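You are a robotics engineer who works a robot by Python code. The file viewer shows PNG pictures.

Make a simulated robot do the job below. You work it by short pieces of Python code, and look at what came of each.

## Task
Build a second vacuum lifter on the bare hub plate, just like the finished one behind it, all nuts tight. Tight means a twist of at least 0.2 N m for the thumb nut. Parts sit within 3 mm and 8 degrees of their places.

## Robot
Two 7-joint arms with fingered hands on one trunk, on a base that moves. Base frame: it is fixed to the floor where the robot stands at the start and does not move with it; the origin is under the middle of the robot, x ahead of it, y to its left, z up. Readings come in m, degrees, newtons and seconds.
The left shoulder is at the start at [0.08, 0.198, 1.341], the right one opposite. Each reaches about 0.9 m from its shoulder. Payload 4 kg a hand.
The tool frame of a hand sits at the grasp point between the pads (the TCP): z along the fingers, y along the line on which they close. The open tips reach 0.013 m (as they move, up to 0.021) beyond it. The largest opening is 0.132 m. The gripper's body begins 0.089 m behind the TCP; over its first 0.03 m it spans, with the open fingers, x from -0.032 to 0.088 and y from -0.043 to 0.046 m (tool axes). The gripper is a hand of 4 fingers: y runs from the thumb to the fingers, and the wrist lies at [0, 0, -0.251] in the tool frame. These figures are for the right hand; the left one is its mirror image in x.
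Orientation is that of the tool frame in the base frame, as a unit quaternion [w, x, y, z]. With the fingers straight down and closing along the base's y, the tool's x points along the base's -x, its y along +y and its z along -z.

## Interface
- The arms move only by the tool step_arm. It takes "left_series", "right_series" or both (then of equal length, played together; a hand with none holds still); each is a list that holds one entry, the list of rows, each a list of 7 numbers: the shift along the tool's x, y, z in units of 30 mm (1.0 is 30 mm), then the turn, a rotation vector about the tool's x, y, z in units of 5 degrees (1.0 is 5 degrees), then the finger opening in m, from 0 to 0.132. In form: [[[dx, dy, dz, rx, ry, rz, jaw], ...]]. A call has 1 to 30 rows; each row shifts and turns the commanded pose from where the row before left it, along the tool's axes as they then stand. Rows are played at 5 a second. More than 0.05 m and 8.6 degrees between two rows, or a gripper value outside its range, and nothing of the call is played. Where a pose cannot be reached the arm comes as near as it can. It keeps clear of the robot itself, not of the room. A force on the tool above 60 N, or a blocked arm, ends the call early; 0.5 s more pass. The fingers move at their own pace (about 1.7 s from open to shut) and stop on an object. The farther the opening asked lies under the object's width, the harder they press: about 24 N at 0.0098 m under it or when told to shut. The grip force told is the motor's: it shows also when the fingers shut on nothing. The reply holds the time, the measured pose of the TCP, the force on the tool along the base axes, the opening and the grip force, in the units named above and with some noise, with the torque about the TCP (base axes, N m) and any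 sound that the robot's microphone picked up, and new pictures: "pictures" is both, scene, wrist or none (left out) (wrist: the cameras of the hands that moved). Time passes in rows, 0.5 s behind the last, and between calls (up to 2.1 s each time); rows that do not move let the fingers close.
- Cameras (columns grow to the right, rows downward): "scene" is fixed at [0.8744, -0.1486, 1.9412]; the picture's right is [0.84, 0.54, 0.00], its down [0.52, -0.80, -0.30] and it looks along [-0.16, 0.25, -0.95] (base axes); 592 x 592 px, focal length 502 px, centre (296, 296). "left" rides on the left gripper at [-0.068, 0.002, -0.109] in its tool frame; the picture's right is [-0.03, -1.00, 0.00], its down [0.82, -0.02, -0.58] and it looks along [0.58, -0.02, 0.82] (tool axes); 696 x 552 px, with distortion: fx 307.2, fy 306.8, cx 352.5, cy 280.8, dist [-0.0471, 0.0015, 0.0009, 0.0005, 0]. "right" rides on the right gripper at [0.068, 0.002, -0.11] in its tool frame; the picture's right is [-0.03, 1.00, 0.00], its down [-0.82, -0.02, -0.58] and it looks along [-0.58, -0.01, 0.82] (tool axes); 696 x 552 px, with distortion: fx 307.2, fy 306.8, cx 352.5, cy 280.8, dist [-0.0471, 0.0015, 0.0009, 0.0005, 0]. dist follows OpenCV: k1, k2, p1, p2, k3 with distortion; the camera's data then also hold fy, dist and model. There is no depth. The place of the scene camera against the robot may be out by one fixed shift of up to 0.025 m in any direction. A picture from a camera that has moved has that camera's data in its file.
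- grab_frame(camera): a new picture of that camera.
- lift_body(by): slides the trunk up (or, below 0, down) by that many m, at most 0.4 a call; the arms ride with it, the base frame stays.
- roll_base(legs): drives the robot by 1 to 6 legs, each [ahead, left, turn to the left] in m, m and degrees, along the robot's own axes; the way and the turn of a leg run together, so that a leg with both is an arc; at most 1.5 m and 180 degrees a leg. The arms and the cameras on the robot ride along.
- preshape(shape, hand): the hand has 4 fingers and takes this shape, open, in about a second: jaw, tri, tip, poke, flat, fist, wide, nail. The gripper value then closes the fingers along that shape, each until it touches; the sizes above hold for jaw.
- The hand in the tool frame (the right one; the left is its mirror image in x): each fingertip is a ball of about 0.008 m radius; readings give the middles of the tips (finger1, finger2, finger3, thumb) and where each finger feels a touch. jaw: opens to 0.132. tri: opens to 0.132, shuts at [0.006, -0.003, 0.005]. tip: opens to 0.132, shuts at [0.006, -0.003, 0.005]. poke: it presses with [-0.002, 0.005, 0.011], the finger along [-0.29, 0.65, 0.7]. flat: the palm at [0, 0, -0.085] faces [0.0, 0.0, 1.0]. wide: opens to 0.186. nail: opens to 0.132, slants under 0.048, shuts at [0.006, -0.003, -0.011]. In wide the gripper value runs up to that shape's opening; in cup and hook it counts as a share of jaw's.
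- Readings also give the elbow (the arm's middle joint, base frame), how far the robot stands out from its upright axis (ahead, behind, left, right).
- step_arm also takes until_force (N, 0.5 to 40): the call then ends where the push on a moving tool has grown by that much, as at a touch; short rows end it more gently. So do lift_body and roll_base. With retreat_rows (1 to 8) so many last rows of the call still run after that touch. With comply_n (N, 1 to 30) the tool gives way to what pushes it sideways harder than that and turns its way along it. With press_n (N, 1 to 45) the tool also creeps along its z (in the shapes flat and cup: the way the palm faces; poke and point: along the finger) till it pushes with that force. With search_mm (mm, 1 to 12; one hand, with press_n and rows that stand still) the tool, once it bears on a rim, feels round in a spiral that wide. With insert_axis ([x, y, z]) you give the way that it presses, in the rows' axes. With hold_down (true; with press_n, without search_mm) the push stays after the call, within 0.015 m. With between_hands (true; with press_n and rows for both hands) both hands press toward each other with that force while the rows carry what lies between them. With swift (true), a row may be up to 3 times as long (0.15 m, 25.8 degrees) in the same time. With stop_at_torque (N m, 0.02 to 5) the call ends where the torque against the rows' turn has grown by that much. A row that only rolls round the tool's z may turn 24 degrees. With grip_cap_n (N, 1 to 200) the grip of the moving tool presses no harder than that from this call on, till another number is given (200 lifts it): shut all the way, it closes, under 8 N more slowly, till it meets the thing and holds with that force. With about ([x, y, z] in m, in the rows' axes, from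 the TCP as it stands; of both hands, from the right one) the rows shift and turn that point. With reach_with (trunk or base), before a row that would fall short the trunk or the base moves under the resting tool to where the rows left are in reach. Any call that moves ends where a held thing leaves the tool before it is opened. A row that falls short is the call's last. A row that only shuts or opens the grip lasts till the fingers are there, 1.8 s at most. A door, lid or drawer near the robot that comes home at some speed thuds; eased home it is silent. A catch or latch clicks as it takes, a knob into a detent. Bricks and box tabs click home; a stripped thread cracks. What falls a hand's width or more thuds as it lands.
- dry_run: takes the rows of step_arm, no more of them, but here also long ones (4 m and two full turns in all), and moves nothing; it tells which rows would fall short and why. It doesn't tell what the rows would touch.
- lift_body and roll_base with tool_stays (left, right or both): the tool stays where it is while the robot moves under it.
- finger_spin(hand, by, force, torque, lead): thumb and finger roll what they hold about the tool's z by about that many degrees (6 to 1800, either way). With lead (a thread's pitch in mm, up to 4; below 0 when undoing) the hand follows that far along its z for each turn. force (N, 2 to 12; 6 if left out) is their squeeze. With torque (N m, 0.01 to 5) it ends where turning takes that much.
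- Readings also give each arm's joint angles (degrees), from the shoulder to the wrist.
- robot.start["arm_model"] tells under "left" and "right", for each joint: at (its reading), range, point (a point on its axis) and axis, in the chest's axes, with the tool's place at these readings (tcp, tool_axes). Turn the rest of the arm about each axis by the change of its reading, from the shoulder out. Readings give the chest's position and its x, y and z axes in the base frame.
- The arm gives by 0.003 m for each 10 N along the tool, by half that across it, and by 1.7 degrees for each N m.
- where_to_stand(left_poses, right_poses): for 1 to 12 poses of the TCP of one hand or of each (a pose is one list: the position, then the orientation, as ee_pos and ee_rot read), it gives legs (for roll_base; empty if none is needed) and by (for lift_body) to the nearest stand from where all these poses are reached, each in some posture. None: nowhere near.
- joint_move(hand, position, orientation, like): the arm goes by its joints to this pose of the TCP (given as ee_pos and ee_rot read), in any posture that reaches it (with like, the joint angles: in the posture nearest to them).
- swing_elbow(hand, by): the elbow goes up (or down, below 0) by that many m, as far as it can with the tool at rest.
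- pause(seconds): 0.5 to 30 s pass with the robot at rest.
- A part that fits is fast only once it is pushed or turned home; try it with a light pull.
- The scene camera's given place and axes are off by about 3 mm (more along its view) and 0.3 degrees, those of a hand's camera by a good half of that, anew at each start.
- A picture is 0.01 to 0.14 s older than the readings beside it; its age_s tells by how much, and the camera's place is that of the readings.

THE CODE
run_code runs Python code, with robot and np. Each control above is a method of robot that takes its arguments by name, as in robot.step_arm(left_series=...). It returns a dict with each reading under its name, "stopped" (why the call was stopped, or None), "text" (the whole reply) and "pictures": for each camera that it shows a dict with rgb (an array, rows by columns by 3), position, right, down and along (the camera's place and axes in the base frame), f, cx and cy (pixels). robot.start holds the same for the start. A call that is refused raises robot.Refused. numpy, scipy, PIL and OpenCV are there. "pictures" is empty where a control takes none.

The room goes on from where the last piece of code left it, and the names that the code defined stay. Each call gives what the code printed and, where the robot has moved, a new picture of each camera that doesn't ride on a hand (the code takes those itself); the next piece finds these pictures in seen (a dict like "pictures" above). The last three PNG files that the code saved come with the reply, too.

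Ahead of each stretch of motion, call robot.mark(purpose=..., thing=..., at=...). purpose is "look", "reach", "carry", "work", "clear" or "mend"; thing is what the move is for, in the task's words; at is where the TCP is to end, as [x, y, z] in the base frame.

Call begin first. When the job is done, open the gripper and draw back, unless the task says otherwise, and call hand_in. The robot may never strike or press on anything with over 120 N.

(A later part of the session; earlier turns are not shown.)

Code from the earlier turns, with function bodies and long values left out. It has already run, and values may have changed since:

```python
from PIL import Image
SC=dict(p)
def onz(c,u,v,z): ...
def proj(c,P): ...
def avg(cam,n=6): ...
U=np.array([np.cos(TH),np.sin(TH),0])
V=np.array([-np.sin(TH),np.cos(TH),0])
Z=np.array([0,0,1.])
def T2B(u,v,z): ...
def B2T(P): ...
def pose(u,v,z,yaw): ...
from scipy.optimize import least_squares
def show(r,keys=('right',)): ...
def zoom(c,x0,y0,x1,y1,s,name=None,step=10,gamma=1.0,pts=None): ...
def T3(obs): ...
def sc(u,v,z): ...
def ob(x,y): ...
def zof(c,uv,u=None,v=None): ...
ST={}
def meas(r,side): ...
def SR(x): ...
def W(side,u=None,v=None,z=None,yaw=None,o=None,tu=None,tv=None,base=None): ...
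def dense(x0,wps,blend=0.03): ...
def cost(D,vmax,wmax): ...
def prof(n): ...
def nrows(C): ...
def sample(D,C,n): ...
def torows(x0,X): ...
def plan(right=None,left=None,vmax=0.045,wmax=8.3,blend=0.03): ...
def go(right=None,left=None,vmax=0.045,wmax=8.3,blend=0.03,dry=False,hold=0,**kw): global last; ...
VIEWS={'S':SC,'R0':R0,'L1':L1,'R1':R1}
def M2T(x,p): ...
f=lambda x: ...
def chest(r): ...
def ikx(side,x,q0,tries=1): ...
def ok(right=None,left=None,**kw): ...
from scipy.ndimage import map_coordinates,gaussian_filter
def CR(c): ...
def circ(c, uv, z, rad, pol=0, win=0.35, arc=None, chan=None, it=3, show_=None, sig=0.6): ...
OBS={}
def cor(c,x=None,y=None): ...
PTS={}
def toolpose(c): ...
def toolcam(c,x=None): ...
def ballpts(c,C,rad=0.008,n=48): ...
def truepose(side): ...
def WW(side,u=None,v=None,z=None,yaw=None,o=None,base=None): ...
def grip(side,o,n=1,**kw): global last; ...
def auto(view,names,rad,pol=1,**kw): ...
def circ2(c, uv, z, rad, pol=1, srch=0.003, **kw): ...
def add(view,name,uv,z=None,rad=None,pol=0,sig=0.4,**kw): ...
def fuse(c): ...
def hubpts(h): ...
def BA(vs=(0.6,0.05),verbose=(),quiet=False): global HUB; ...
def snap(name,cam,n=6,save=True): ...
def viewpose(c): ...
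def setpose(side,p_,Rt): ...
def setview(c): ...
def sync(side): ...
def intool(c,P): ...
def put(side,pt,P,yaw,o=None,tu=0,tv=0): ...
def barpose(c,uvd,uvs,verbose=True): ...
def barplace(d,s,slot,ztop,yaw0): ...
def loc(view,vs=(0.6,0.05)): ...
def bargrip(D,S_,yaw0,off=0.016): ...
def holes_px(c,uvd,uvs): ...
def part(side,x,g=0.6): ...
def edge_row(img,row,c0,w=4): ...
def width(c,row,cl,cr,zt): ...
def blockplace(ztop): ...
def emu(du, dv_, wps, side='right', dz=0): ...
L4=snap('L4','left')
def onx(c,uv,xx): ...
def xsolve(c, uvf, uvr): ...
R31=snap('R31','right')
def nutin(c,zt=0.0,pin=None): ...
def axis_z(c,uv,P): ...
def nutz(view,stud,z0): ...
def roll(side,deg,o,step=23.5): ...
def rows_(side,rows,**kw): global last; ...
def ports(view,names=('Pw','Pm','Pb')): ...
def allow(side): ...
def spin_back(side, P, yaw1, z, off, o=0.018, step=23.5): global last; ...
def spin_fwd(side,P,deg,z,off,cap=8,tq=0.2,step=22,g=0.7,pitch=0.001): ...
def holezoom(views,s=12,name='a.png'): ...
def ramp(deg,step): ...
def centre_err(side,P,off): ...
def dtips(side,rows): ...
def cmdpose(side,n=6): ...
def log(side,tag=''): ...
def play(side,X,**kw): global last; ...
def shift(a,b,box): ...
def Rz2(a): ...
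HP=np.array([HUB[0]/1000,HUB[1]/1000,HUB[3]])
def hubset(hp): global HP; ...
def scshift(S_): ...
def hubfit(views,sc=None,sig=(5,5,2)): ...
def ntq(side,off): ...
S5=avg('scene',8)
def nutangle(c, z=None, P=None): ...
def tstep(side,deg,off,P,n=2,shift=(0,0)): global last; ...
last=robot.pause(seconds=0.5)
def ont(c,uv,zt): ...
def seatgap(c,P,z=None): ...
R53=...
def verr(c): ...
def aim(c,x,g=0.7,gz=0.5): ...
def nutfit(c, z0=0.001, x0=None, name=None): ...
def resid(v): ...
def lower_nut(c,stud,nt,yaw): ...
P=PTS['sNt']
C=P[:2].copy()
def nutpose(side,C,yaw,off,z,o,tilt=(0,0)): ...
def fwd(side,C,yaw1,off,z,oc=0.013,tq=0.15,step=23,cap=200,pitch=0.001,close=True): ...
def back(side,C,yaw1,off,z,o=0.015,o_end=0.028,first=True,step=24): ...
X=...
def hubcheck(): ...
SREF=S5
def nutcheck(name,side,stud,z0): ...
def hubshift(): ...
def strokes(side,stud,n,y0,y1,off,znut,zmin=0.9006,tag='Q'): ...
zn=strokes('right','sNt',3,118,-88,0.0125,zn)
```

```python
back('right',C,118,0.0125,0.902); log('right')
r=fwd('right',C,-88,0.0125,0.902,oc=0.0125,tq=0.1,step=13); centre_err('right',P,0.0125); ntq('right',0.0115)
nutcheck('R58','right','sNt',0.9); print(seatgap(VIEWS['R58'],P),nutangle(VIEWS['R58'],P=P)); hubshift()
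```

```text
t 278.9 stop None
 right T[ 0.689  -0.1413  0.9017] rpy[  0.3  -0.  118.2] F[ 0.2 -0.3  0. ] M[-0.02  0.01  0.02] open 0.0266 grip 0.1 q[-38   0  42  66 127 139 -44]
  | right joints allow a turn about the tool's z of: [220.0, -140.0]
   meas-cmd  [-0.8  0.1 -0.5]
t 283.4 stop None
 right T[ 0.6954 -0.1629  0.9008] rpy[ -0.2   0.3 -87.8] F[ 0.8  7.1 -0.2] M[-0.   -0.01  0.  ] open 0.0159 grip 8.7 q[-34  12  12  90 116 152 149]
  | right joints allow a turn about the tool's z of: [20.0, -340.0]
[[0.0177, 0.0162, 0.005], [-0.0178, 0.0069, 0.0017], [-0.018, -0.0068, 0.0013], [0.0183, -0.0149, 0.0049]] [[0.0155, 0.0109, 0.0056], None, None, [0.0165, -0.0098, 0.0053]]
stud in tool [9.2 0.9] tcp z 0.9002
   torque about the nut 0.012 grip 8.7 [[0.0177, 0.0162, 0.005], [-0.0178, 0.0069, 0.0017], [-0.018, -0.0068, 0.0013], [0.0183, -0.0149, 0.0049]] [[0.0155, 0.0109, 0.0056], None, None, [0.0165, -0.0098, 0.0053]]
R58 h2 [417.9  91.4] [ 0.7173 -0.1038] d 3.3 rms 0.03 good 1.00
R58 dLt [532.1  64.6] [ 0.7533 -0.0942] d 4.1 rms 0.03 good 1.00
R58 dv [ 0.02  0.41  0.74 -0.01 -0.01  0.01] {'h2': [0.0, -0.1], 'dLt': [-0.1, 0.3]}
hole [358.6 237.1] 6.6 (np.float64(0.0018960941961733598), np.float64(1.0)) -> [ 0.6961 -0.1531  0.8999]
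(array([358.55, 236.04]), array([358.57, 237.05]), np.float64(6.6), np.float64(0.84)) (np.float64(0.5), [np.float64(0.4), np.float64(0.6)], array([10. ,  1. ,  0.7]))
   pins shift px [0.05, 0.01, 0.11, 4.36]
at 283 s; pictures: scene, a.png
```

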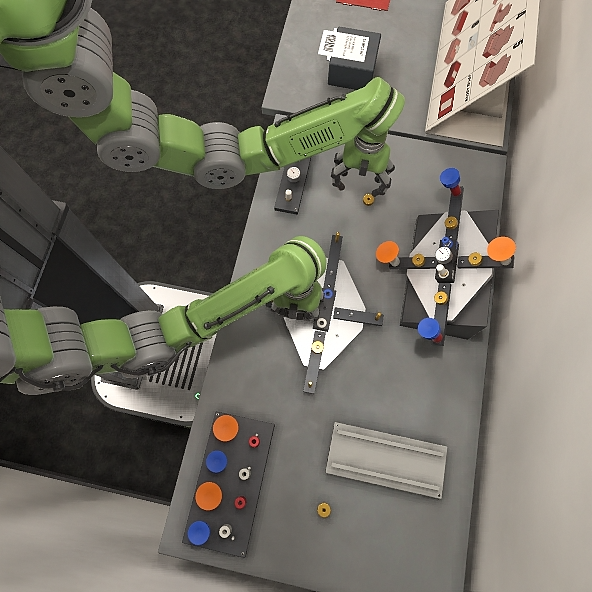

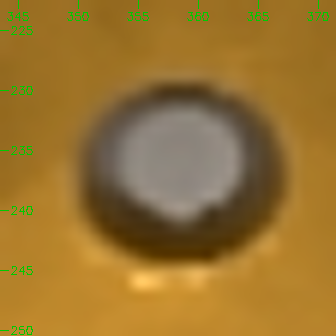

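```python
def tighten(side,P,deg,off=0.0175,tq=0.27,step=3.5):
    global last
    sg=1 if side=='right' else -1; n=int(round(deg/step))
    last=robot.step_arm(**{side+'_series':[[[0,0,0,0,0,step/5,0.0]]*n]},about=[sg*off,0,0],stop_at_torque=tq); show(last,(side,))
    ST[side][3]-=deg/2; ST[side][6]=0.0; setpose(side,*cmdpose(side,4)); m=ntq(side,off); a=nutangle(snap('tmp',side,n=3,save=False),P=P); print('   nut',a,'phase %.1f'%((a[0]-ST[side][3])%30)); return m
back('right',C,108,0.0175,0.9008,o_end=0.031); log('right'); centre_err('right',P,0.0175)
rows_('right',[[0,0,0,0,0,0,0.0]]*5); ntq('right',0.0175); print(nutangle(snap('tmp','right',n=3,save=False),P=P))
if last['right_grasp_force']>20: tighten('right',P,70); hubshift()
```

```text
t 287.3 stop None
 right T[ 0.6905 -0.1371  0.9017] rpy[ -0.    0.1 108.1] F[0.5 0.9 1.1] M[0.01 0.01 0.01] open 0.0307 grip 0.1 q[-38   2  40  68 126 139 -34]
  | right joints allow a turn about the tool's z of: [210.0, -150.0]
   meas-cmd  [-0.1 -0.6  0.2]
stud in tool [16.9 -0.2] tcp z 0.9010
t 289.1 stop None
 right T[ 0.6919 -0.1364  0.9011] rpy[ -0.1  -0.  108. ] F[ 2.1 -0.1  0.3] M[ 0.05 -0.03  0.06] open 0.0135 grip 24.2 q[-38   2  39  68 126 139 -33]
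  | right joints allow a turn about the tool's z of: [210.0, -150.0]
   torque about the nut 0.025 grip 24.2 [[0.0179, 0.0171, 0.004], [-0.0175, 0.0052, 0.0046], [-0.0179, -0.0041, 0.004], [0.0177, -0.0156, 0.0054]] [[0.0175, 0.013, 0.0036], None, None, [0.0189, -0.0113, 0.0054]]
(np.float64(29.7), [np.float64(30.0), np.float64(29.4)], array([16.7,  0.7,  1.2]))
t 293.5 stop None
 right T[ 0.7087 -0.1436  0.901 ] rpy[ 0.1  0.1 38.2] F[ 0.7 -0.7  0.3] M[ 0.04 -0.08  0.11] open 0.0136 grip 24.5 q[-36   9  28  74 124 142  32]
  | right joints allow a turn about the tool's z of: [140.0, -220.0]
   torque about the nut 0.093 grip 24.5 [[0.0179, 0.0171, 0.004], [-0.0183, 0.0058, 0.004], [-0.0179, -0.0039, 0.0029], [0.0177, -0.0156, 0.0054]] [[0.0182, 0.0117, 0.0041], None, None, [0.0179, -0.0119, 0.0056]]
   nut (np.float64(22.7), [np.float64(23.1), np.float64(22.2)], array([16.3,  0.7,  1.2])) phase 14.7
   pins shift px [0.76, 0.02, 0.09, 2.09]
at 294 s; pictures: scene
```

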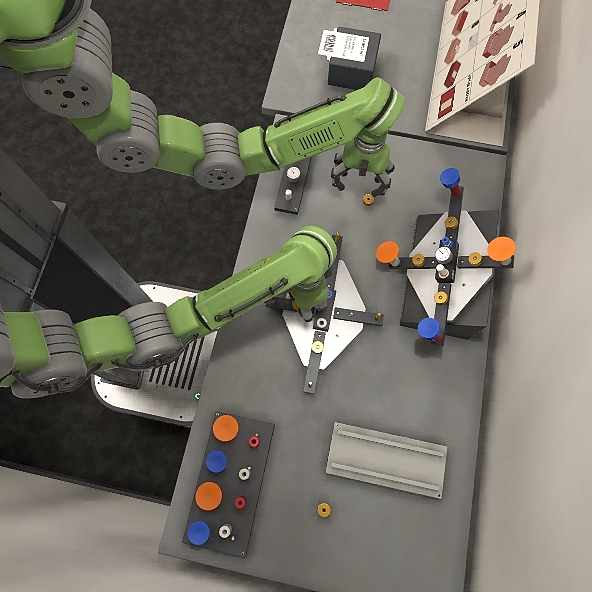

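```python
def regrip(side,C,yaw0,off=0.0175,z=0.9008,sgn=1):
    # from near the block (idle fingers shut) back to yaw0
    y=ST[side][3]; d=yaw0-y
    X=[nutpose(side,C,y+1,sgn*0.0155,z,0.017),nutpose(side,C,y+min(10,d*.15),sgn*0.011,z,0.024),nutpose(side,C,y+d*0.4,sgn*0.010,z,0.027),nutpose(side,C,y+d*0.7,sgn*0.013,z,0.031),nutpose(side,C,y+d*0.93,sgn*0.0165,z,0.031),nutpose(side,C,yaw0,sgn*off,z,0.031)]
    play(side,X,swift=True); log(side); centre_err(side,np.r_[C,0.9],off)
    print('   nut',nutangle(snap('tmp',side,n=3,save=False),P=np.r_[C,0.8992]))
    rows_(side,[[0,0,0,0,0,0,0.0]]*5)
regrip('right',C,108)
if last['right_grasp_force']>20: m=tighten('right',P,70); hubshift()
```

```text
t 295.2 stop None
 right T[ 0.6896 -0.1356  0.9022] rpy[ -0.3   0.1 108.2] F[ 0.3 -0.6  0.5] M[ 0.01  0.01 -0.01] open 0.0322 grip 0.0 q[-38   2  39  68 126 139 -33]
  | right joints allow a turn about the tool's z of: [210.0, -150.0]
   meas-cmd  [-0.7 -0.1  1.2]
stud in tool [17.6 -0.6] tcp z 0.9020
   nut (np.float64(22.6), [np.float64(22.5), np.float64(22.7)], array([17.2, -0.1,  2.8]))
t 297.1 stop None
 right T[ 0.6903 -0.1353  0.9016] rpy[ -0.    0.1 108. ] F[-0.2 -0.2  0.1] M[ 0.01 -0.   -0.05] open 0.0146 grip 14.5 q[-38   2  39  68 126 139 -33]
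  | right joints allow a turn about the tool's z of: [210.0, -150.0]
at 297 s; pictures: scene
```

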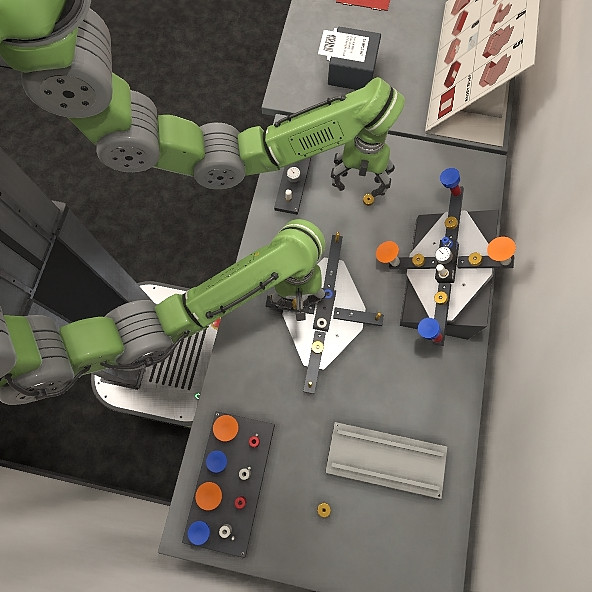

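```python
m=tighten('right',P,70,tq=0.3); hubshift()
```

```text
t 303.2 stop None
 right T[ 0.7095 -0.1431  0.901 ] rpy[-0.1 -0.2 38.6] F[-0.6 -0.6  0.2] M[ 0.01 -0.09  0.32] open 0.0139 grip 23.6 q[-36   9  28  74 124 142  32]
  | right joints allow a turn about the tool's z of: [140.0, -220.0]
   torque about the nut 0.317 grip 23.6 [[0.0175, 0.0169, 0.0045], [-0.0181, 0.0045, 0.0041], [-0.0187, -0.0037, 0.0035], [0.018, -0.0165, 0.0042]] [[0.0182, 0.0122, 0.0039], None, None, [0.0178, -0.0113, 0.004]]
   nut (np.float64(8.1), [np.float64(7.9), np.float64(8.5)], array([17. ,  0.3,  1. ])) phase 0.1
   pins shift px [0.51, 0.03, 0.12, 0.89]
at 303 s; pictures: scene
```

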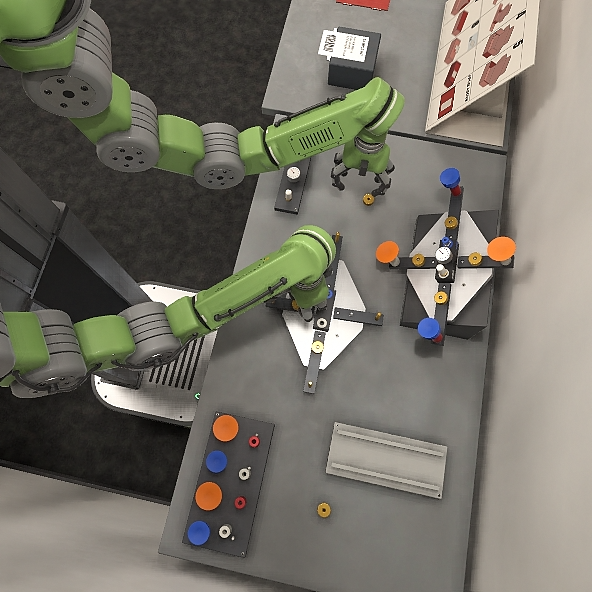

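```python
robot.mark(purpose='clear',thing='second thumb nut',at=list(T2B(0.705,-0.147,0.96)))
y=ST['right'][3]
play('right',[nutpose('right',C,y+1,0.0155,0.901,0.017),nutpose('right',C,y+8,0.012,0.902,0.025),nutpose('right',C,y+14,0.012,0.906,0.029)])
N3=PTS['N3']; PR=np.array([-0.018,0,0.0045]); x=put('right',PR,[N3[0],N3[1],0.8722],100,0.036)
robot.mark(purpose='reach',thing='third thumb nut',at=list(T2B(*x[:3])))
wp=[WW('right',z=0.962,o=0.036),W('right',z=0.955,yaw=98,base=x),W('right',z=0.893,base=x)]
if ok(wp):
    go(wp,blend=0.03); log('right','N3'); R59=snap('R59','right'); print(B2T(onz(cor(R59),*proj(cor(R59),T2B(*N3))[0],N3[2])))
    auto('R59',['N3'],0.0034); auto('R59',['rk'],0.0014); loc('R59')
```

```text
t 304.3 stop None
 right T[ 0.7038 -0.1446  0.9057] rpy[-0.1  0.2 51.9] F[-0.2  0.3 -0.2] M[-0.02  0.01  0.04] open 0.0323 grip 0.1 q[-36   7  31  73 123 144  18]
  | right joints allow a turn about the tool's z of: [160.0, -200.0]
14 ['every row is in reach']
t 308.3 stop None
 right T[ 0.8337 -0.5601  0.8937] rpy[ 0.   0.  99.8] F[-1.4 -0.5  0.6] M[ 0.04 -0.01  0.01] open 0.0368 grip 0.1 q[ 17  16  40  42 138 121 -68]
  | right joints allow a turn about the tool's z of: [250.0, -110.0]
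  err mm right [-0.3  0.6  0.7] rows 14
   meas-cmd N3 [-0.3  0.1 -0.1]
[ 0.83082519 -0.54295393  0.87622698]
R59 N3 [356.6 273. ] [ 0.8306 -0.5427] d 7.0 rms 0.08 good 1.00
R59 rk [331.2 440.5] [ 0.8261 -0.3801] d 2.4 rms 0.06 good 0.81
R59 dv [-0.1  -0.25  0.53  0.02  0.01 -0.01] {'N3': [-0.2, 0.1], 'rk': [0.3, -0.3]}
at 308 s; pictures: scene, R59.png
```

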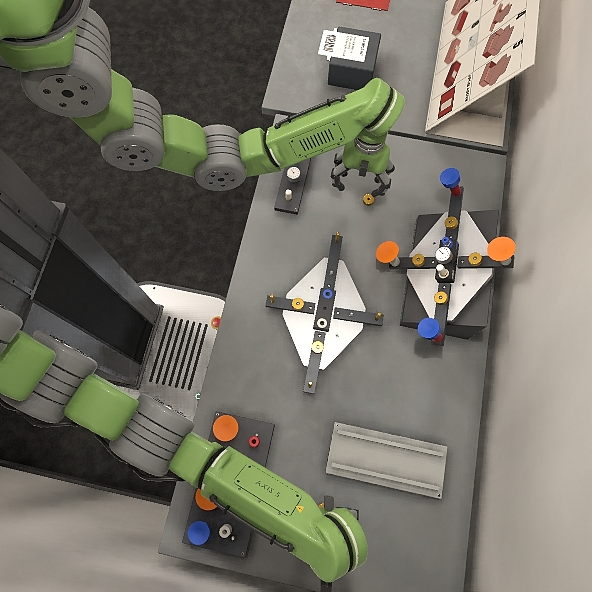

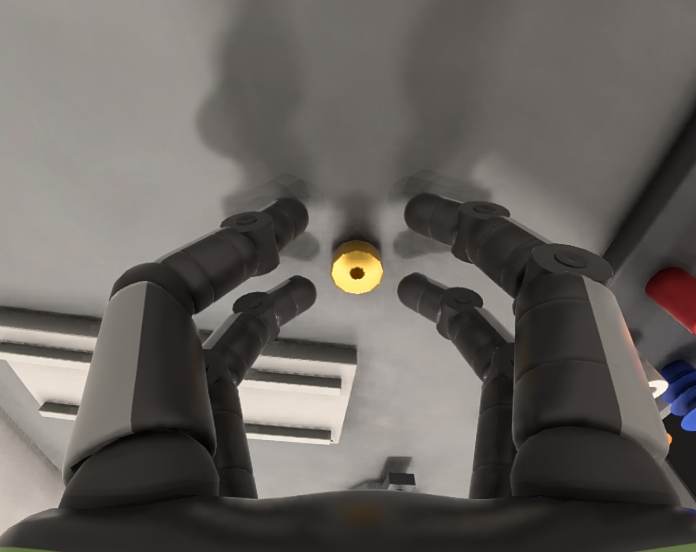

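```python
y=aim(R59,x,0.6)
go([W('right',z=0.885,base=y),y],vmax=0.008,blend=0.004); log('right')
rows_('right',[[0,0,0,0,0,0,0.012]]*2); print(last['right_fingertips'],last.get('right_touch'))
R60=snap('R60','right',save=False); z_=B2T(viewpose(R60)[0])[2]-0.8762; print(z_); nutfit(R60,z_,x0=-0.018); zoom(R60,240,180,470,360,3,'a.png',gamma=0.6,step=20)
tch=last.get('right_touch')
if tch and tch[1] and tch[2]:
    x=put('right',np.array([-0.018,0,0]),PTS['sFt']+[0,0,0.0126+0.010],112)
    robot.mark(purpose='carry',thing='third thumb nut',at=list(T2B(x[0],x[1],0.905)))
    wp=[WW('right',z=0.96),W('right',z=0.958,base=x),x]
    if ok(wp): go(wp,blend=0.025); log('right'); R61=snap('R61','right')
```

```text
view-cmd [-0.2  0.2 -0.7]
t 309.0 stop None
 right T[ 0.8339 -0.5598  0.8782] rpy[ 0.1 -0.1 99.8] F[ 1.  -0.6 -0.8] M[ 0.03 -0.03 -0.02] open 0.0368 grip 0.1 q[ 17  17  38  42 140 120 -67]
  | right joints allow a turn about the tool's z of: [240.0, -110.0]
  err mm right [-0.2  1.   1.2] rows 2
   meas-cmd  [0.9 0.6 0.4]
t 310.9 stop stopped in row 2 (right hand): the held thing left the tool; the commanded pose is now the measured one
 right T[ 0.8337 -0.5599  0.8783] rpy[ 0.   0.  99.8] F[-0.  -0.6 -0.3] M[-0.02 -0.02  0.  ] open 0.0117 grip 0.1 q[ 17  17  38  42 140 120 -67]
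  | right joints allow a turn about the tool's z of: [240.0, -110.0] | stopped in row 2 (right hand): the held thing left the tool; the commanded pose is now the measured one
[[0.0175, 0.0147, 0.005], [-0.0174, 0.0151, 0.0053], [-0.0179, -0.0142, 0.0056], [0.0181, -0.0142, 0.0057]] None
0.001297153697161768
nut top [-17.48  -0.63   1.3 ] bottom [-14.84   1.95  13.7 ]
at 311 s; pictures: scene, a.png
```

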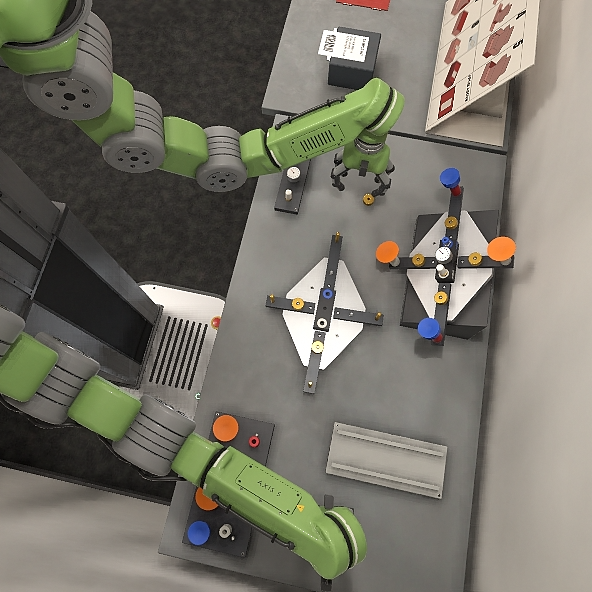

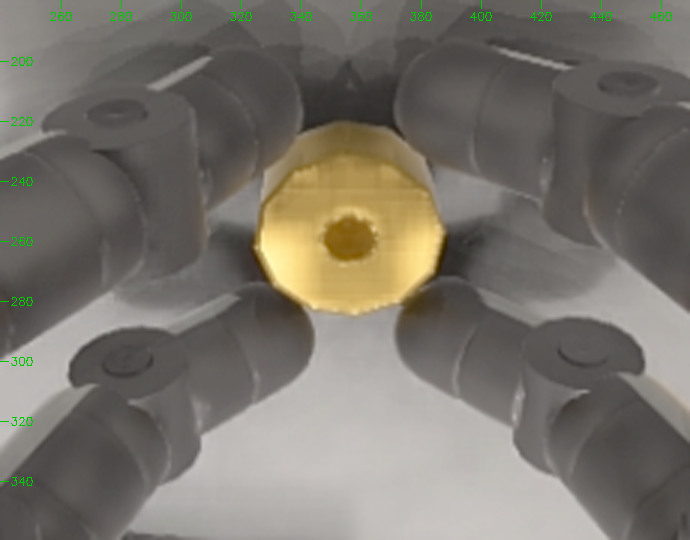

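```python
def nutphase(c,Cc,z):
    cc=cor(c); g=gaussian_filter(c['rgb'].astype(float)@np.array([1,0.5,-1.5]),0.6)
    a0=np.arctan2(*(B2T(cc['position'])[:2]-Cc[:2])[::-1]); out=[]
    for arc,zz in ((np.arange(120,241,2.),z),(np.arange(-45,46,2.),z-0.0124)):
        ang=a0+np.radians(arc); dirs=np.stack([np.cos(ang),np.sin(ang)],1); rs=np.linspace(0.0112,0.0142,61)
        Q=Cc[:2]+dirs[:,None,:]*rs[None,:,None]; q=proj(cc,(Q[...,0,None]*U+Q[...,1,None]*V+zz*Z).reshape(-1,3))
        I=map_coordinates(g,[q[:,1],q[:,0]],order=3,prefilter=False).reshape(len(ang),-1); G=np.clip(-np.gradient(I,axis=1),0,None)**3
        r_=(G*rs).sum(1)/G.sum(1); t=ang-ang.mean()
        A=np.stack([np.cos(12*ang),np.sin(12*ang),t*0+1,t,t*t],1); k=np.linalg.lstsq(A,r_,rcond=None)[0]; out.append(k[0]+1j*k[1])
    return round(np.degrees(np.angle(sum(out)))/12%30,1),[round(np.degrees(np.angle(o_))/12%30,1) for o_ in out]
print('N3 before',nutphase(R59,PTS['N3'],0.8762),'yaw 100; N2',nutphase(R53,PTS['N2'],0.8762),'yaw 75; N1',nutphase(R31,PTS['N1'],0.8762),'yaw 94')
o=circ2(cor(R60),(356.3,259.3),0.8762,0.0034,1,srch=0.0015); print(o); N3n=np.r_[o[1],0.8762]; ph=nutphase(R60,N3n,0.8762); print(ph,intool(R60,N3n)*1000)
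o=circ2(cor(L4),(402.5,213.5),0.8762,0.0034,1,srch=0.0015); print(o); PTS['N4']=np.r_[o[1],0.8762]; print(nutphase(L4,PTS['N4'],0.8762))
```

```text
N3 before (np.float64(10.9), [np.float64(10.7), np.float64(11.3)]) yaw 100; N2 (np.float64(7.4), [np.float64(7.4), np.float64(7.5)]) yaw 75; N1 (np.float64(0.6), [np.float64(0.3), np.float64(0.9)]) yaw 94
(array([355.97099368, 259.40269076]), array([ 0.83483636, -0.55925435]), np.float64(0.0035834849340332735), np.float64(0.10047130813580157), np.float64(1.0))
(np.float64(13.6), [np.float64(13.2), np.float64(14.2)]) [-0.98375919 -0.18688294  1.30027282]
(array([402.8946617 , 213.50820977]), array([0.80191616, 0.13794298]), np.float64(0.0034341056062256437), np.float64(0.05720428353198494), np.float64(1.0))
(np.float64(10.3), [np.float64(10.7), np.float64(9.6)])
at 311 s; pictures: none, as the robot has not moved
```

```python
print(setpose('right',*cmdpose('right',4))); e=verr(R60)
robot.mark(purpose='mend',thing='third thumb nut',at=list(T2B(0.843,-0.575,0.877)))
x=put('right',PR,[N3n[0],N3n[1],0.8722],118.6,0.037)
go([W('right',z=0.879,o=0.037),x],vmax=0.007,blend=0.001); log('right')
R62=snap('R62','right',save=False); o=circ2(cor(R62),proj(cor(R62),T2B(*N3n))[0],0.8762,0.0034,1); print(intool(R62,np.r_[o[1],0.8762])*1000,nutphase(R62,o[1],0.8762))
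q=intool(R62,np.r_[o[1],0.8762])
if abs(q[0]+0.018)<0.0017 and abs(q[1])<0.002:
    rows_('right',[[0,0,0,0,0,0,0.012]]*2); print(last['right_fingertips'],last.get('right_touch'))
R63=snap('R63','right',save=False); zoom(R63,240,180,470,360,3,'a.png',gamma=0.6,step=20);
```

```text
[ 0.834  -0.5601  0.8773 99.838   0.0447 -0.0633  0.012 ]
   view-cmd [ 0.8 -0.1  0.2]
t 312.7 stop None
 right T[ 0.8427 -0.5747  0.8781] rpy[  0.1  -0.2 118.8] F[-0.   0.5 -0.7] M[ 0.02 -0.02 -0.01] open 0.0367 grip 0.1 q[ 18  21  37  38 141 116 -86]
  | right joints allow a turn about the tool's z of: [260.0, -90.0]
  err mm right [-0.7  0.4  1.4] rows 6
   meas-cmd  [0.3 0.1 0.1]
[-18.17446592   0.58517382   0.69273149] (np.float64(13.2), [np.float64(13.1), np.float64(13.3)])
t 318.4 stop None
 right T[ 0.8427 -0.5746  0.8779] rpy[  0.2  -0.2 118.6] F[-0.4  0.1 -0.5] M[-0.02  0.02  0.03] open 0.0171 grip 12.3 q[ 18  21  37  38 141 116 -86]
  | right joints allow a turn about the tool's z of: [260.0, -90.0]
[[0.0174, 0.0041, 0.0], [-0.0183, 0.0172, 0.0047], [-0.0181, -0.018, 0.0055], [0.0186, -0.0079, 0.0016]] [None, [-0.0189, 0.0123, 0.0045], [-0.0184, -0.0131, 0.0045], None]
at 318 s; pictures: scene, a.png
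```

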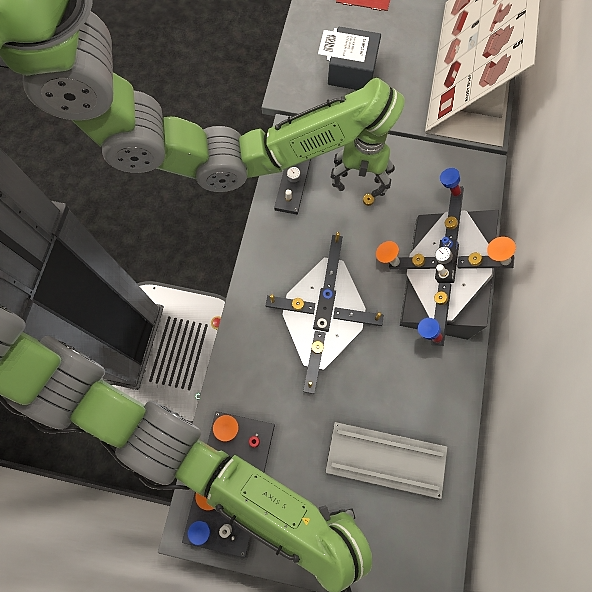

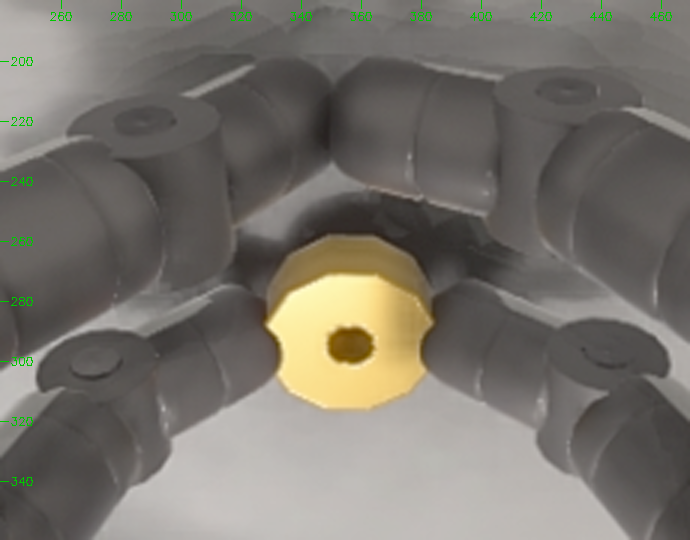

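```python
nutfit(R63,0.0007,x0=-0.018)
x=put('right',np.array([-0.0185,0,0]),PTS['sFt']+[0,0,0.0126+0.010],112)
robot.mark(purpose='carry',thing='third thumb nut',at=list(T2B(x[0],x[1],0.905)))
wp=[WW('right',z=0.96),W('right',z=0.958,base=x),x]
if ok(wp): go(wp,blend=0.025); log('right'); R61=snap('R61','right'); nutfit(R61,0.0007,x0=-0.018); print(last['right_touch'])
```

```text
nut top [-19.12  -0.44   0.7 ] bottom [-20.36  -0.37  13.1 ]
14 ['every row is in reach']
t 321.7 stop None
 right T[ 0.8173 -0.167   0.9203] rpy[  0.1   0.  112.1] F[-0.1  0.4 -0.6] M[-0.03 -0.01  0.06] open 0.0172 grip 12.6 q[-27  24  33  47 133 130 -42]
  | right joints allow a turn about the tool's z of: [220.0, -140.0]
  err mm right [-1.7  1.2 -1.5] rows 14
   meas-cmd  [-1.5  2.  -0.9]
nut top [-19.03  -0.49   0.7 ] bottom [-20.32  -0.3   13.1 ]
[None, [-0.0187, 0.0121, 0.0051], [-0.0177, -0.0118, 0.0044], None]
at 322 s; pictures: scene, R61.png
```

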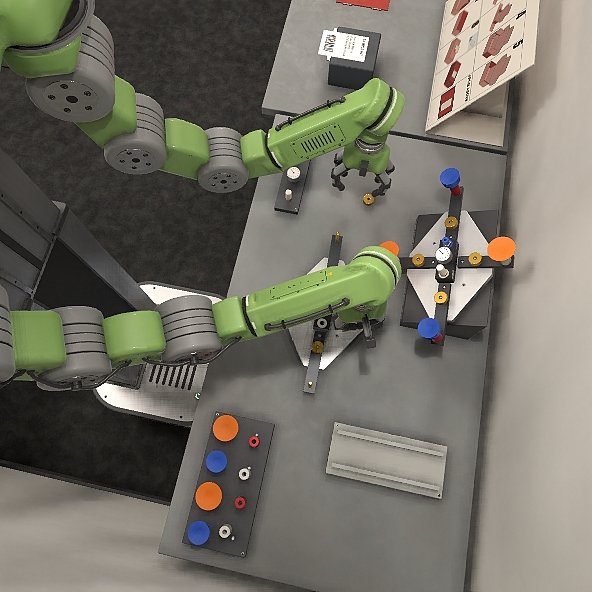

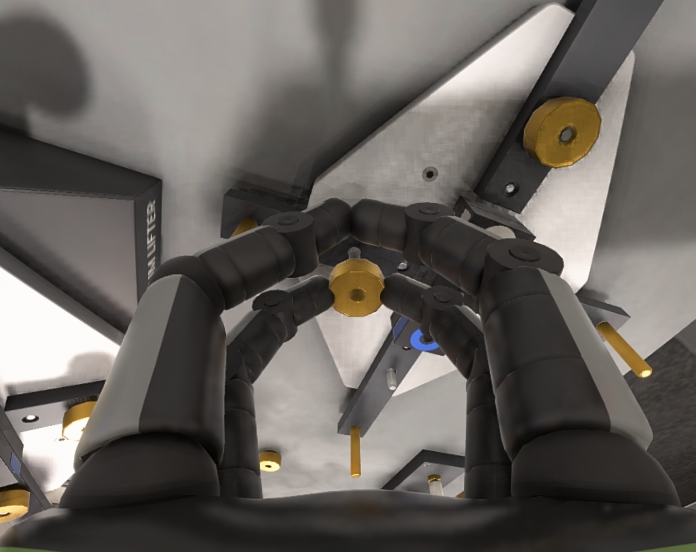

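```python
zt=B2T(viewpose(R63)[0])[2]-0.0007; o=circ2(cor(R63),(356.3,294.5),zt,0.0034,1,srch=0.001); nt=intool(R63,np.r_[o[1],zt]); print(nt*1000,o[2:])
auto('R61',['h1'],0.0017,sig=0.25); auto('R61',['dRt'],0.0019,-1,sig=0.4,srch=0.0015); auto('R61',['sRt'],0.0021,-1,sig=0.4,srch=0.0015); loc('R61')
lower_nut(R61,'sFt',nt+[0.0001,0,0],112)
R64=snap('R64','right',save=False); auto('R64',['h1'],0.0017,sig=0.25); auto('R64',['sRt'],0.0021,-1,sig=0.4,srch=0.0015); loc('R64'); nutfit(R64,0.0007,x0=-0.018); nutz('R64','sFt',0.9045)
zoom(R64,240,160,470,360,4,'a.png',gamma=0.6,step=20,pts=proj(cor(R64),[T2B(*PTS[k]) for k in ('sFt','dFt')]));
```

```text
[-19.06409224  -0.39384389   0.759925  ] (np.float64(0.0035649196363117903), np.float64(0.05522200851124093), np.float64(1.0))
R61 h1 [429.5 174.1] [ 0.7912 -0.1992] d 3.4 rms 0.03 good 1.00
R61 dRt [509.7 187.8] [ 0.755 -0.209] d 3.6 rms 0.09 good 1.00
R61 sRt [566.1 134.7] [ 0.7556 -0.2371] d 4.0 rms 0.03 good 1.00
R61 dv [ 0.47 -0.33  0.47  0.01  0.    0.01] {'h1': [0.2, -0.1], 'dRt': [-0.4, 0.1], 'sRt': [-0.1, 0.1]}
   view-cmd [-2.   1.8 -1.5]
t 323.9 stop stopped in row 8 (right hand): the force on the tool changed by as much as was asked; the commanded pose now lies on the row's line, as far along as the tool got
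 right T[ 0.8225 -0.1695  0.9116] rpy[  0.    0.  112.1] F[-0.2  0.2  1.1] M[0.04 0.06 0.01] open 0.0174 grip 13.9 q[-26  25  31  46 134 128 -41]
  | right joints allow a turn about the tool's z of: [210.0, -140.0] | stopped in row 8 (right hand): the force on the tool changed by as much as was asked; the commanded pose now lies on the row's line, as far along as the tool got
  err mm right [0. 0. 0.] rows 9
   meas-cmd  [2.3 0.5 0.6]
[None, [-0.0186, 0.0125, 0.0039], [-0.0184, -0.0119, 0.0045], None]
R64 h1 [440.7 188.1] [ 0.7915 -0.2001] d 3.4 rms 0.03 good 1.00
R64 sRt [585.8 150.9] [ 0.756  -0.2379] d 4.0 rms 0.03 good 1.00
R64 dv [ 0.4   0.47  0.63 -0.01  0.    0.01] {'h1': [0.1, -0.0], 'sRt': [-0.2, 0.1]}
nut top [-19.6   -0.34   0.7 ] bottom [-20.7   -0.23  13.1 ]
hole [356.7 295.5] 7.4 (np.float64(0.06014493497284116), np.float64(1.0)) -> [ 0.8146 -0.1501  0.9097]
at 324 s; pictures: scene, a.png
```

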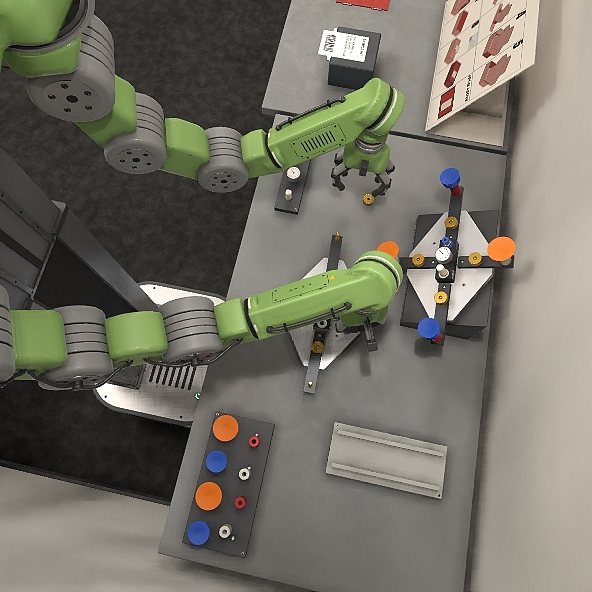

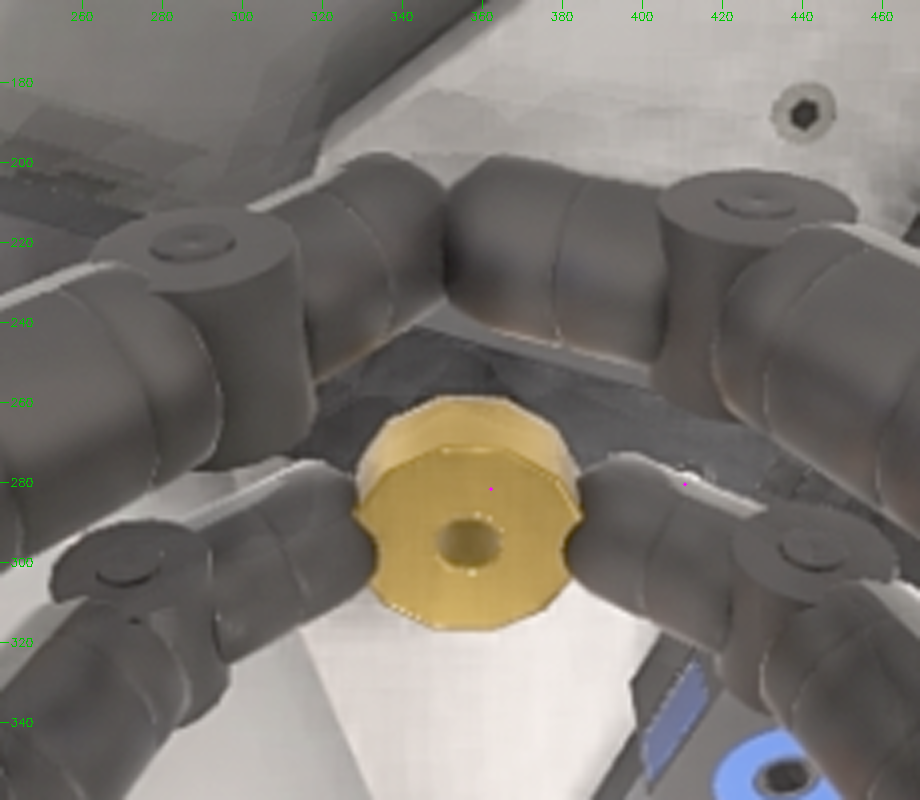

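```python
def held_err(c,nt,P):
    p_,Rt=viewpose(c); e=B2T(p_+Rt@nt)-P; print('   part - target',(e*1000).round(1)); return e
nt=np.array([-0.0195,-0.0003,0.0007])
e=held_err(R64,nt,PTS['sFt'])
s_=ST['right']; go([W('right',s_[0]-0.45*e[0],s_[1]-0.6*e[1],s_[2]+0.0005)],vmax=0.002); log('right')
R65=snap('R65','right',save=False); auto('R65',['h1'],0.0017,sig=0.25); auto('R65',['sRt'],0.0021,-1,sig=0.4,srch=0.0015); loc('R65'); nutfit(R65,0.0007,x0=-0.018); e=held_err(R65,nt,PTS['sFt'])
```

```text
part - target [ 2.9  0.5 11.4]
t 325.2 stop None
 right T[ 0.819  -0.1697  0.912 ] rpy[  0.    0.  112.1] F[0.3 0.7 1.7] M[ 0.04 -0.03  0.  ] open 0.0174 grip 13.5 q[-27  24  32  47 134 128 -41]
  | right joints allow a turn about the tool's z of: [220.0, -140.0]
  err mm right [-0.   0.5  0.6] rows 1
   meas-cmd  [0.4 0.3 0. ]
R65 h1 [434.  188.4] [ 0.7912 -0.1993] d 3.4 rms 0.03 good 1.00
R65 sRt [578. 151.] [ 0.7555 -0.2371] d 4.0 rms 0.03 good 1.00
R65 dv [ 0.41 -0.24  0.28  0.    0.01 -0.  ] {'h1': [0.1, 0.0], 'sRt': [-0.2, -0.1]}
nut top [-20.06  -0.47   0.7 ] bottom [-20.67  -0.31  13.1 ]
   part - target [-0.  -0.7 11.2]
at 325 s; pictures: scene
```

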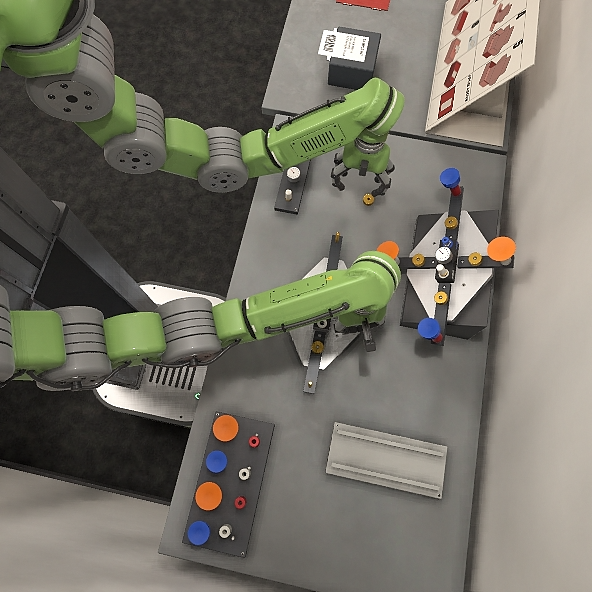

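```python
s_=ST['right']; r=go([W('right',v=s_[1]+0.0002,z=0.9035)],vmax=0.0025,until_force=5)
if r['stopped']: setpose('right',*cmdpose('right',4))
log('right')
R66=snap('R66','right',save=False); auto('R66',['h1'],0.0017,sig=0.25); auto('R66',['sRt'],0.0021,-1,sig=0.4,srch=0.0015); loc('R66'); nutfit(R66,0.0007,x0=-0.018); e=held_err(R66,nt,PTS['sFt']); nutz('R66','sFt',0.9045)
zoom(R66,240,160,470,360,4,'a.png',gamma=0.6,step=20,pts=proj(cor(R66),[T2B(*PTS[k]) for k in ('sFt','dFt')]));
```

```text
t 326.5 stop stopped in row 4 (right hand): the force on the tool changed by as much as was asked; the commanded pose now lies on the row's line, as far along as the tool got
 right T[ 0.8195 -0.1692  0.9111] rpy[  0.   -0.1 112. ] F[ 0.8 -1.3  3. ] M[0.06 0.04 0.05] open 0.0174 grip 13.5 q[-26  24  31  47 134 128 -41]
  | right joints allow a turn about the tool's z of: [220.0, -140.0] | stopped in row 4 (right hand): the force on the tool changed by as much as was asked; the commanded pose now lies on the row's line, as far along as the tool got
  err mm right [0. 0. 0.] rows 5
   meas-cmd  [ 1.  -0.2  0.2]
R66 h1 [435.8 189.9] [ 0.791  -0.1996] d 3.5 rms 0.03 good 1.00
R66 sRt [580.4 152.9] [ 0.7555 -0.2374] d 4.0 rms 0.03 good 1.00
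R66 dv [ 0.11  0.    0.29 -0.    0.    0.  ] {'h1': [0.1, -0.0], 'sRt': [-0.1, 0.0]}
nut top [-20.63  -0.21   0.7 ] bottom [-20.86  -0.11  13.1 ]
   part - target [ 0.7 -0.9 10.5]
hole [356.9 294.7] 7.7 (np.float64(0.12392636806445859), np.float64(1.0)) -> [ 0.8122 -0.151   0.9077]
at 327 s; pictures: scene, a.png
```

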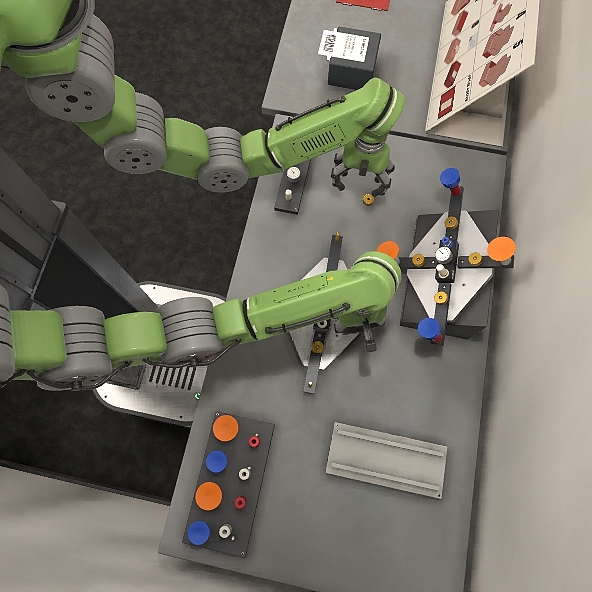

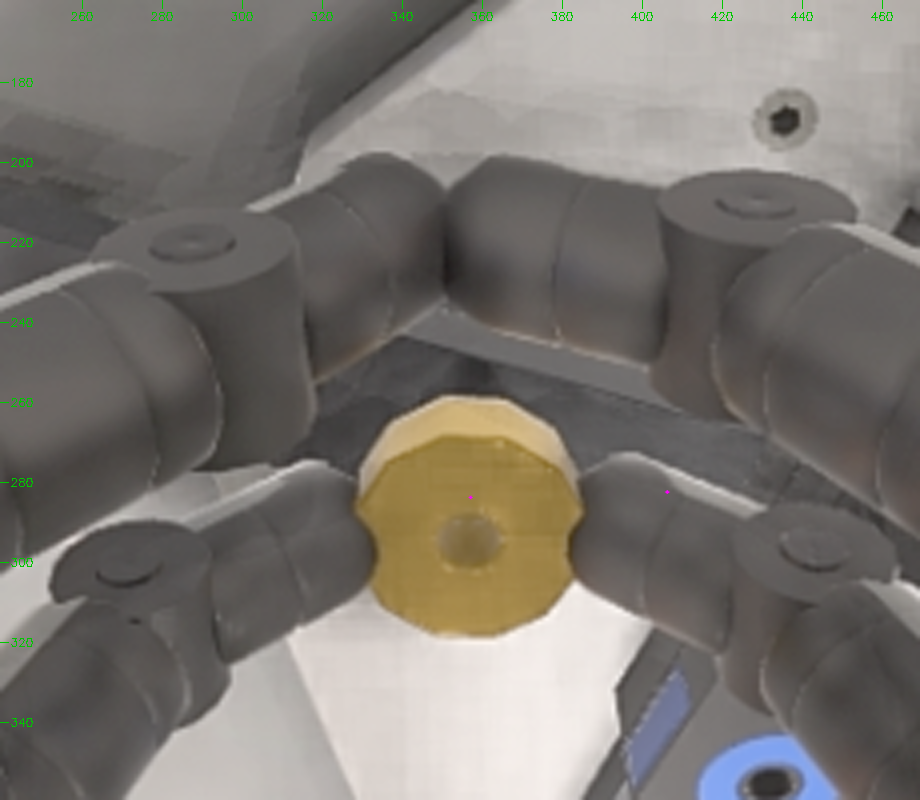

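```python
def edge_col(img,col,r0,w=3,chan=(1,0.5,-1.0)):
    g=gaussian_filter(img.astype(float)@np.array(chan),0.5)[:,col-2:col+3].mean(1); d=abs(np.gradient(g)); i=int(round(r0)); k=i-w+d[i-w:i+w+1].argmax(); a,b,c=d[k-1:k+2]; return k+0.5*(a-c)/(a-2*b+c)
def nuttilt(c,rows,R=0.0125,H=0.0122,Rb=None):
    tc=toolcam(c); rws=[edge_col(c['rgb'],357,r_) for r_ in rows]
    def f(x):
        t=np.radians(x[2]); ex=np.array([np.cos(t),0,np.sin(t)]); ez=np.array([-np.sin(t),0,np.cos(t)]); Cc=np.array([x[0],0,x[1]])/1000
        return np.r_[proj(tc,[Cc+R*ex+H*ez,Cc+R*ex,Cc-R*ex])[:,1]-rws,(x[1]-0.5)/1.5]
    s=least_squares(f,[-19,0.7,0]); t=np.radians(s.x[2]); print(np.round(rws,1),'top x,z,tilt',s.x.round(1),'bottom x %.1f'%(s.x[0]-np.sin(t)*12.4),s.fun.round(1))
nuttilt(R63,(258,270.5,316));nuttilt(R64,(258,271,317));nuttilt(R66,(258.2,268.3,319))
print('stud in tool',intool(R66,PTS['sFt'])*1000)
```

```text
[258.2 271.  315.9] top x,z,tilt [-19.7   1.3   2.2] bottom x -20.1 [-0.8  0.2  0.7  0.5]
[258.7 273.1 316. ] top x,z,tilt [-20.2   1.2  -1.1] bottom x -20.0 [-0.7  0.3  0.6  0.5]
[258.9 268.6 317.1] top x,z,tilt [-19.3   1.4   9.5] bottom x -21.3 [-0.7  0.1  0.8  0.6]
stud in tool [-20.58011594   0.06368173  11.19722526]
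at 327 s; pictures: none, as the robot has not moved
```

```python
s_=ST['right'].copy(); dx=B2T(SR(s_)@np.array([-0.0012,0,0]))
go([W('right',s_[0]+dx[0],s_[1]+dx[1],s_[2]+0.0002)],vmax=0.002); log('right')
R67=snap('R67','right',save=False); auto('R67',['h1'],0.0017,sig=0.25); auto('R67',['sRt'],0.0021,-1,sig=0.4,srch=0.0015); loc('R67'); nuttilt(R67,(258.2,270,317)); print('stud in tool',intool(R67,PTS['sFt'])*1000)
zoom(R67,300,230,420,340,6,'a.png',gamma=0.6,step=20,pts=proj(cor(R67),[T2B(*PTS[k]) for k in ('sFt','dFt')]));
```

```text
t 326.9 stop None
 right T[ 0.8199 -0.1689  0.9115] rpy[  0.   -0.1 112. ] F[ 0.8 -0.7  3.3] M[ 0.03 -0.   -0.02] open 0.0174 grip 14.0 q[-27  24  31  47 134 128 -41]
  | right joints allow a turn about the tool's z of: [220.0, -140.0]
  err mm right [1.3 0.1 0.9] rows 1
   meas-cmd  [ 1.1 -0.4  1. ]
R67 h1 [435.4 188.7] [ 0.7907 -0.1988] d 3.5 rms 0.03 good 1.00
R67 sRt [580.2 151.2] [ 0.7549 -0.2369] d 4.0 rms 0.03 good 1.00
R67 dv [ 0.29 -0.8   0.53  0.01 -0.    0.  ] {'h1': [0.1, -0.1], 'sRt': [-0.2, 0.2]}
[258.9 269.8 321.1] top x,z,tilt [-18.7  -0.5  11.1] bottom x -21.1 [ 0.8 -0.  -0.9 -0.7]
stud in tool [-20.09727647  -0.09679217  11.57701775]
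at 327 s; pictures: scene, a.png
```

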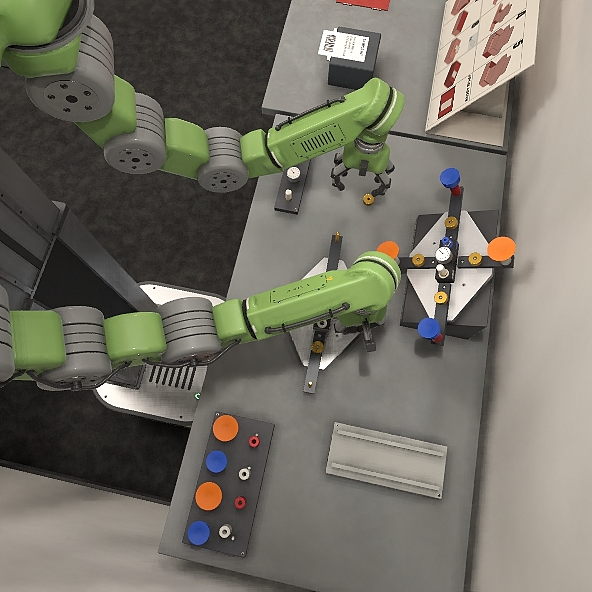

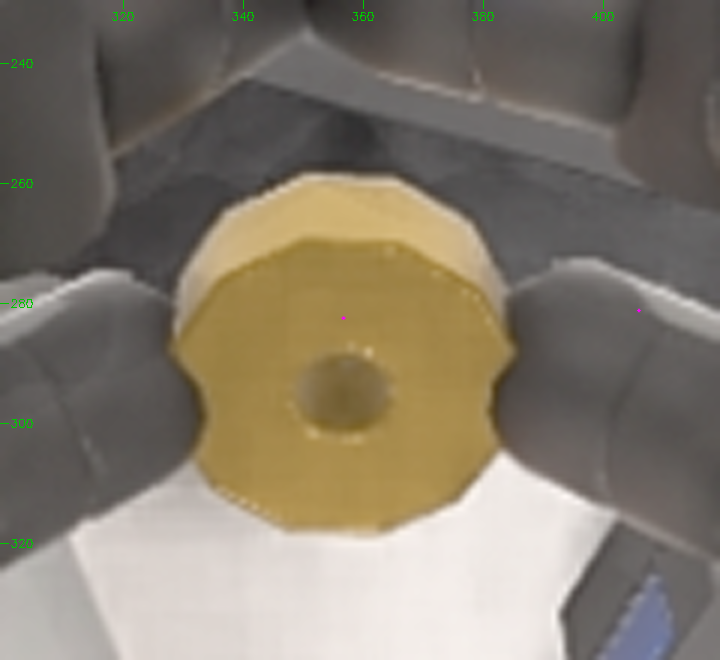

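```python
Pb_=PTS['sFt'].copy(); ring=lambda P,r,z: np.array([T2B(P[0]+r*np.cos(a),P[1]+r*np.sin(a),z) for a in np.linspace(0,6.28,16,endpoint=False)])
a=zoom(R61,310,225,420,325,7,gamma=0.6,step=20,pts=proj(cor(R61),np.vstack([ring(Pb_,0.0035,0.886),ring(PTS['dFt'],0.0035,0.886)])))
b=zoom(R61,310,225,420,325,7,gamma=0.6,step=20)
Image.fromarray(np.hstack([a,b])).save('a.png')
Image.fromarray(np.hstack([zoom(VIEWS[v],322,245,392,330,5,gamma=0.8,step=10) for v in ('R63','R64','R65','R66')])).save('b.png')
```

```text
at 327 s; pictures: a.png, b.png
```

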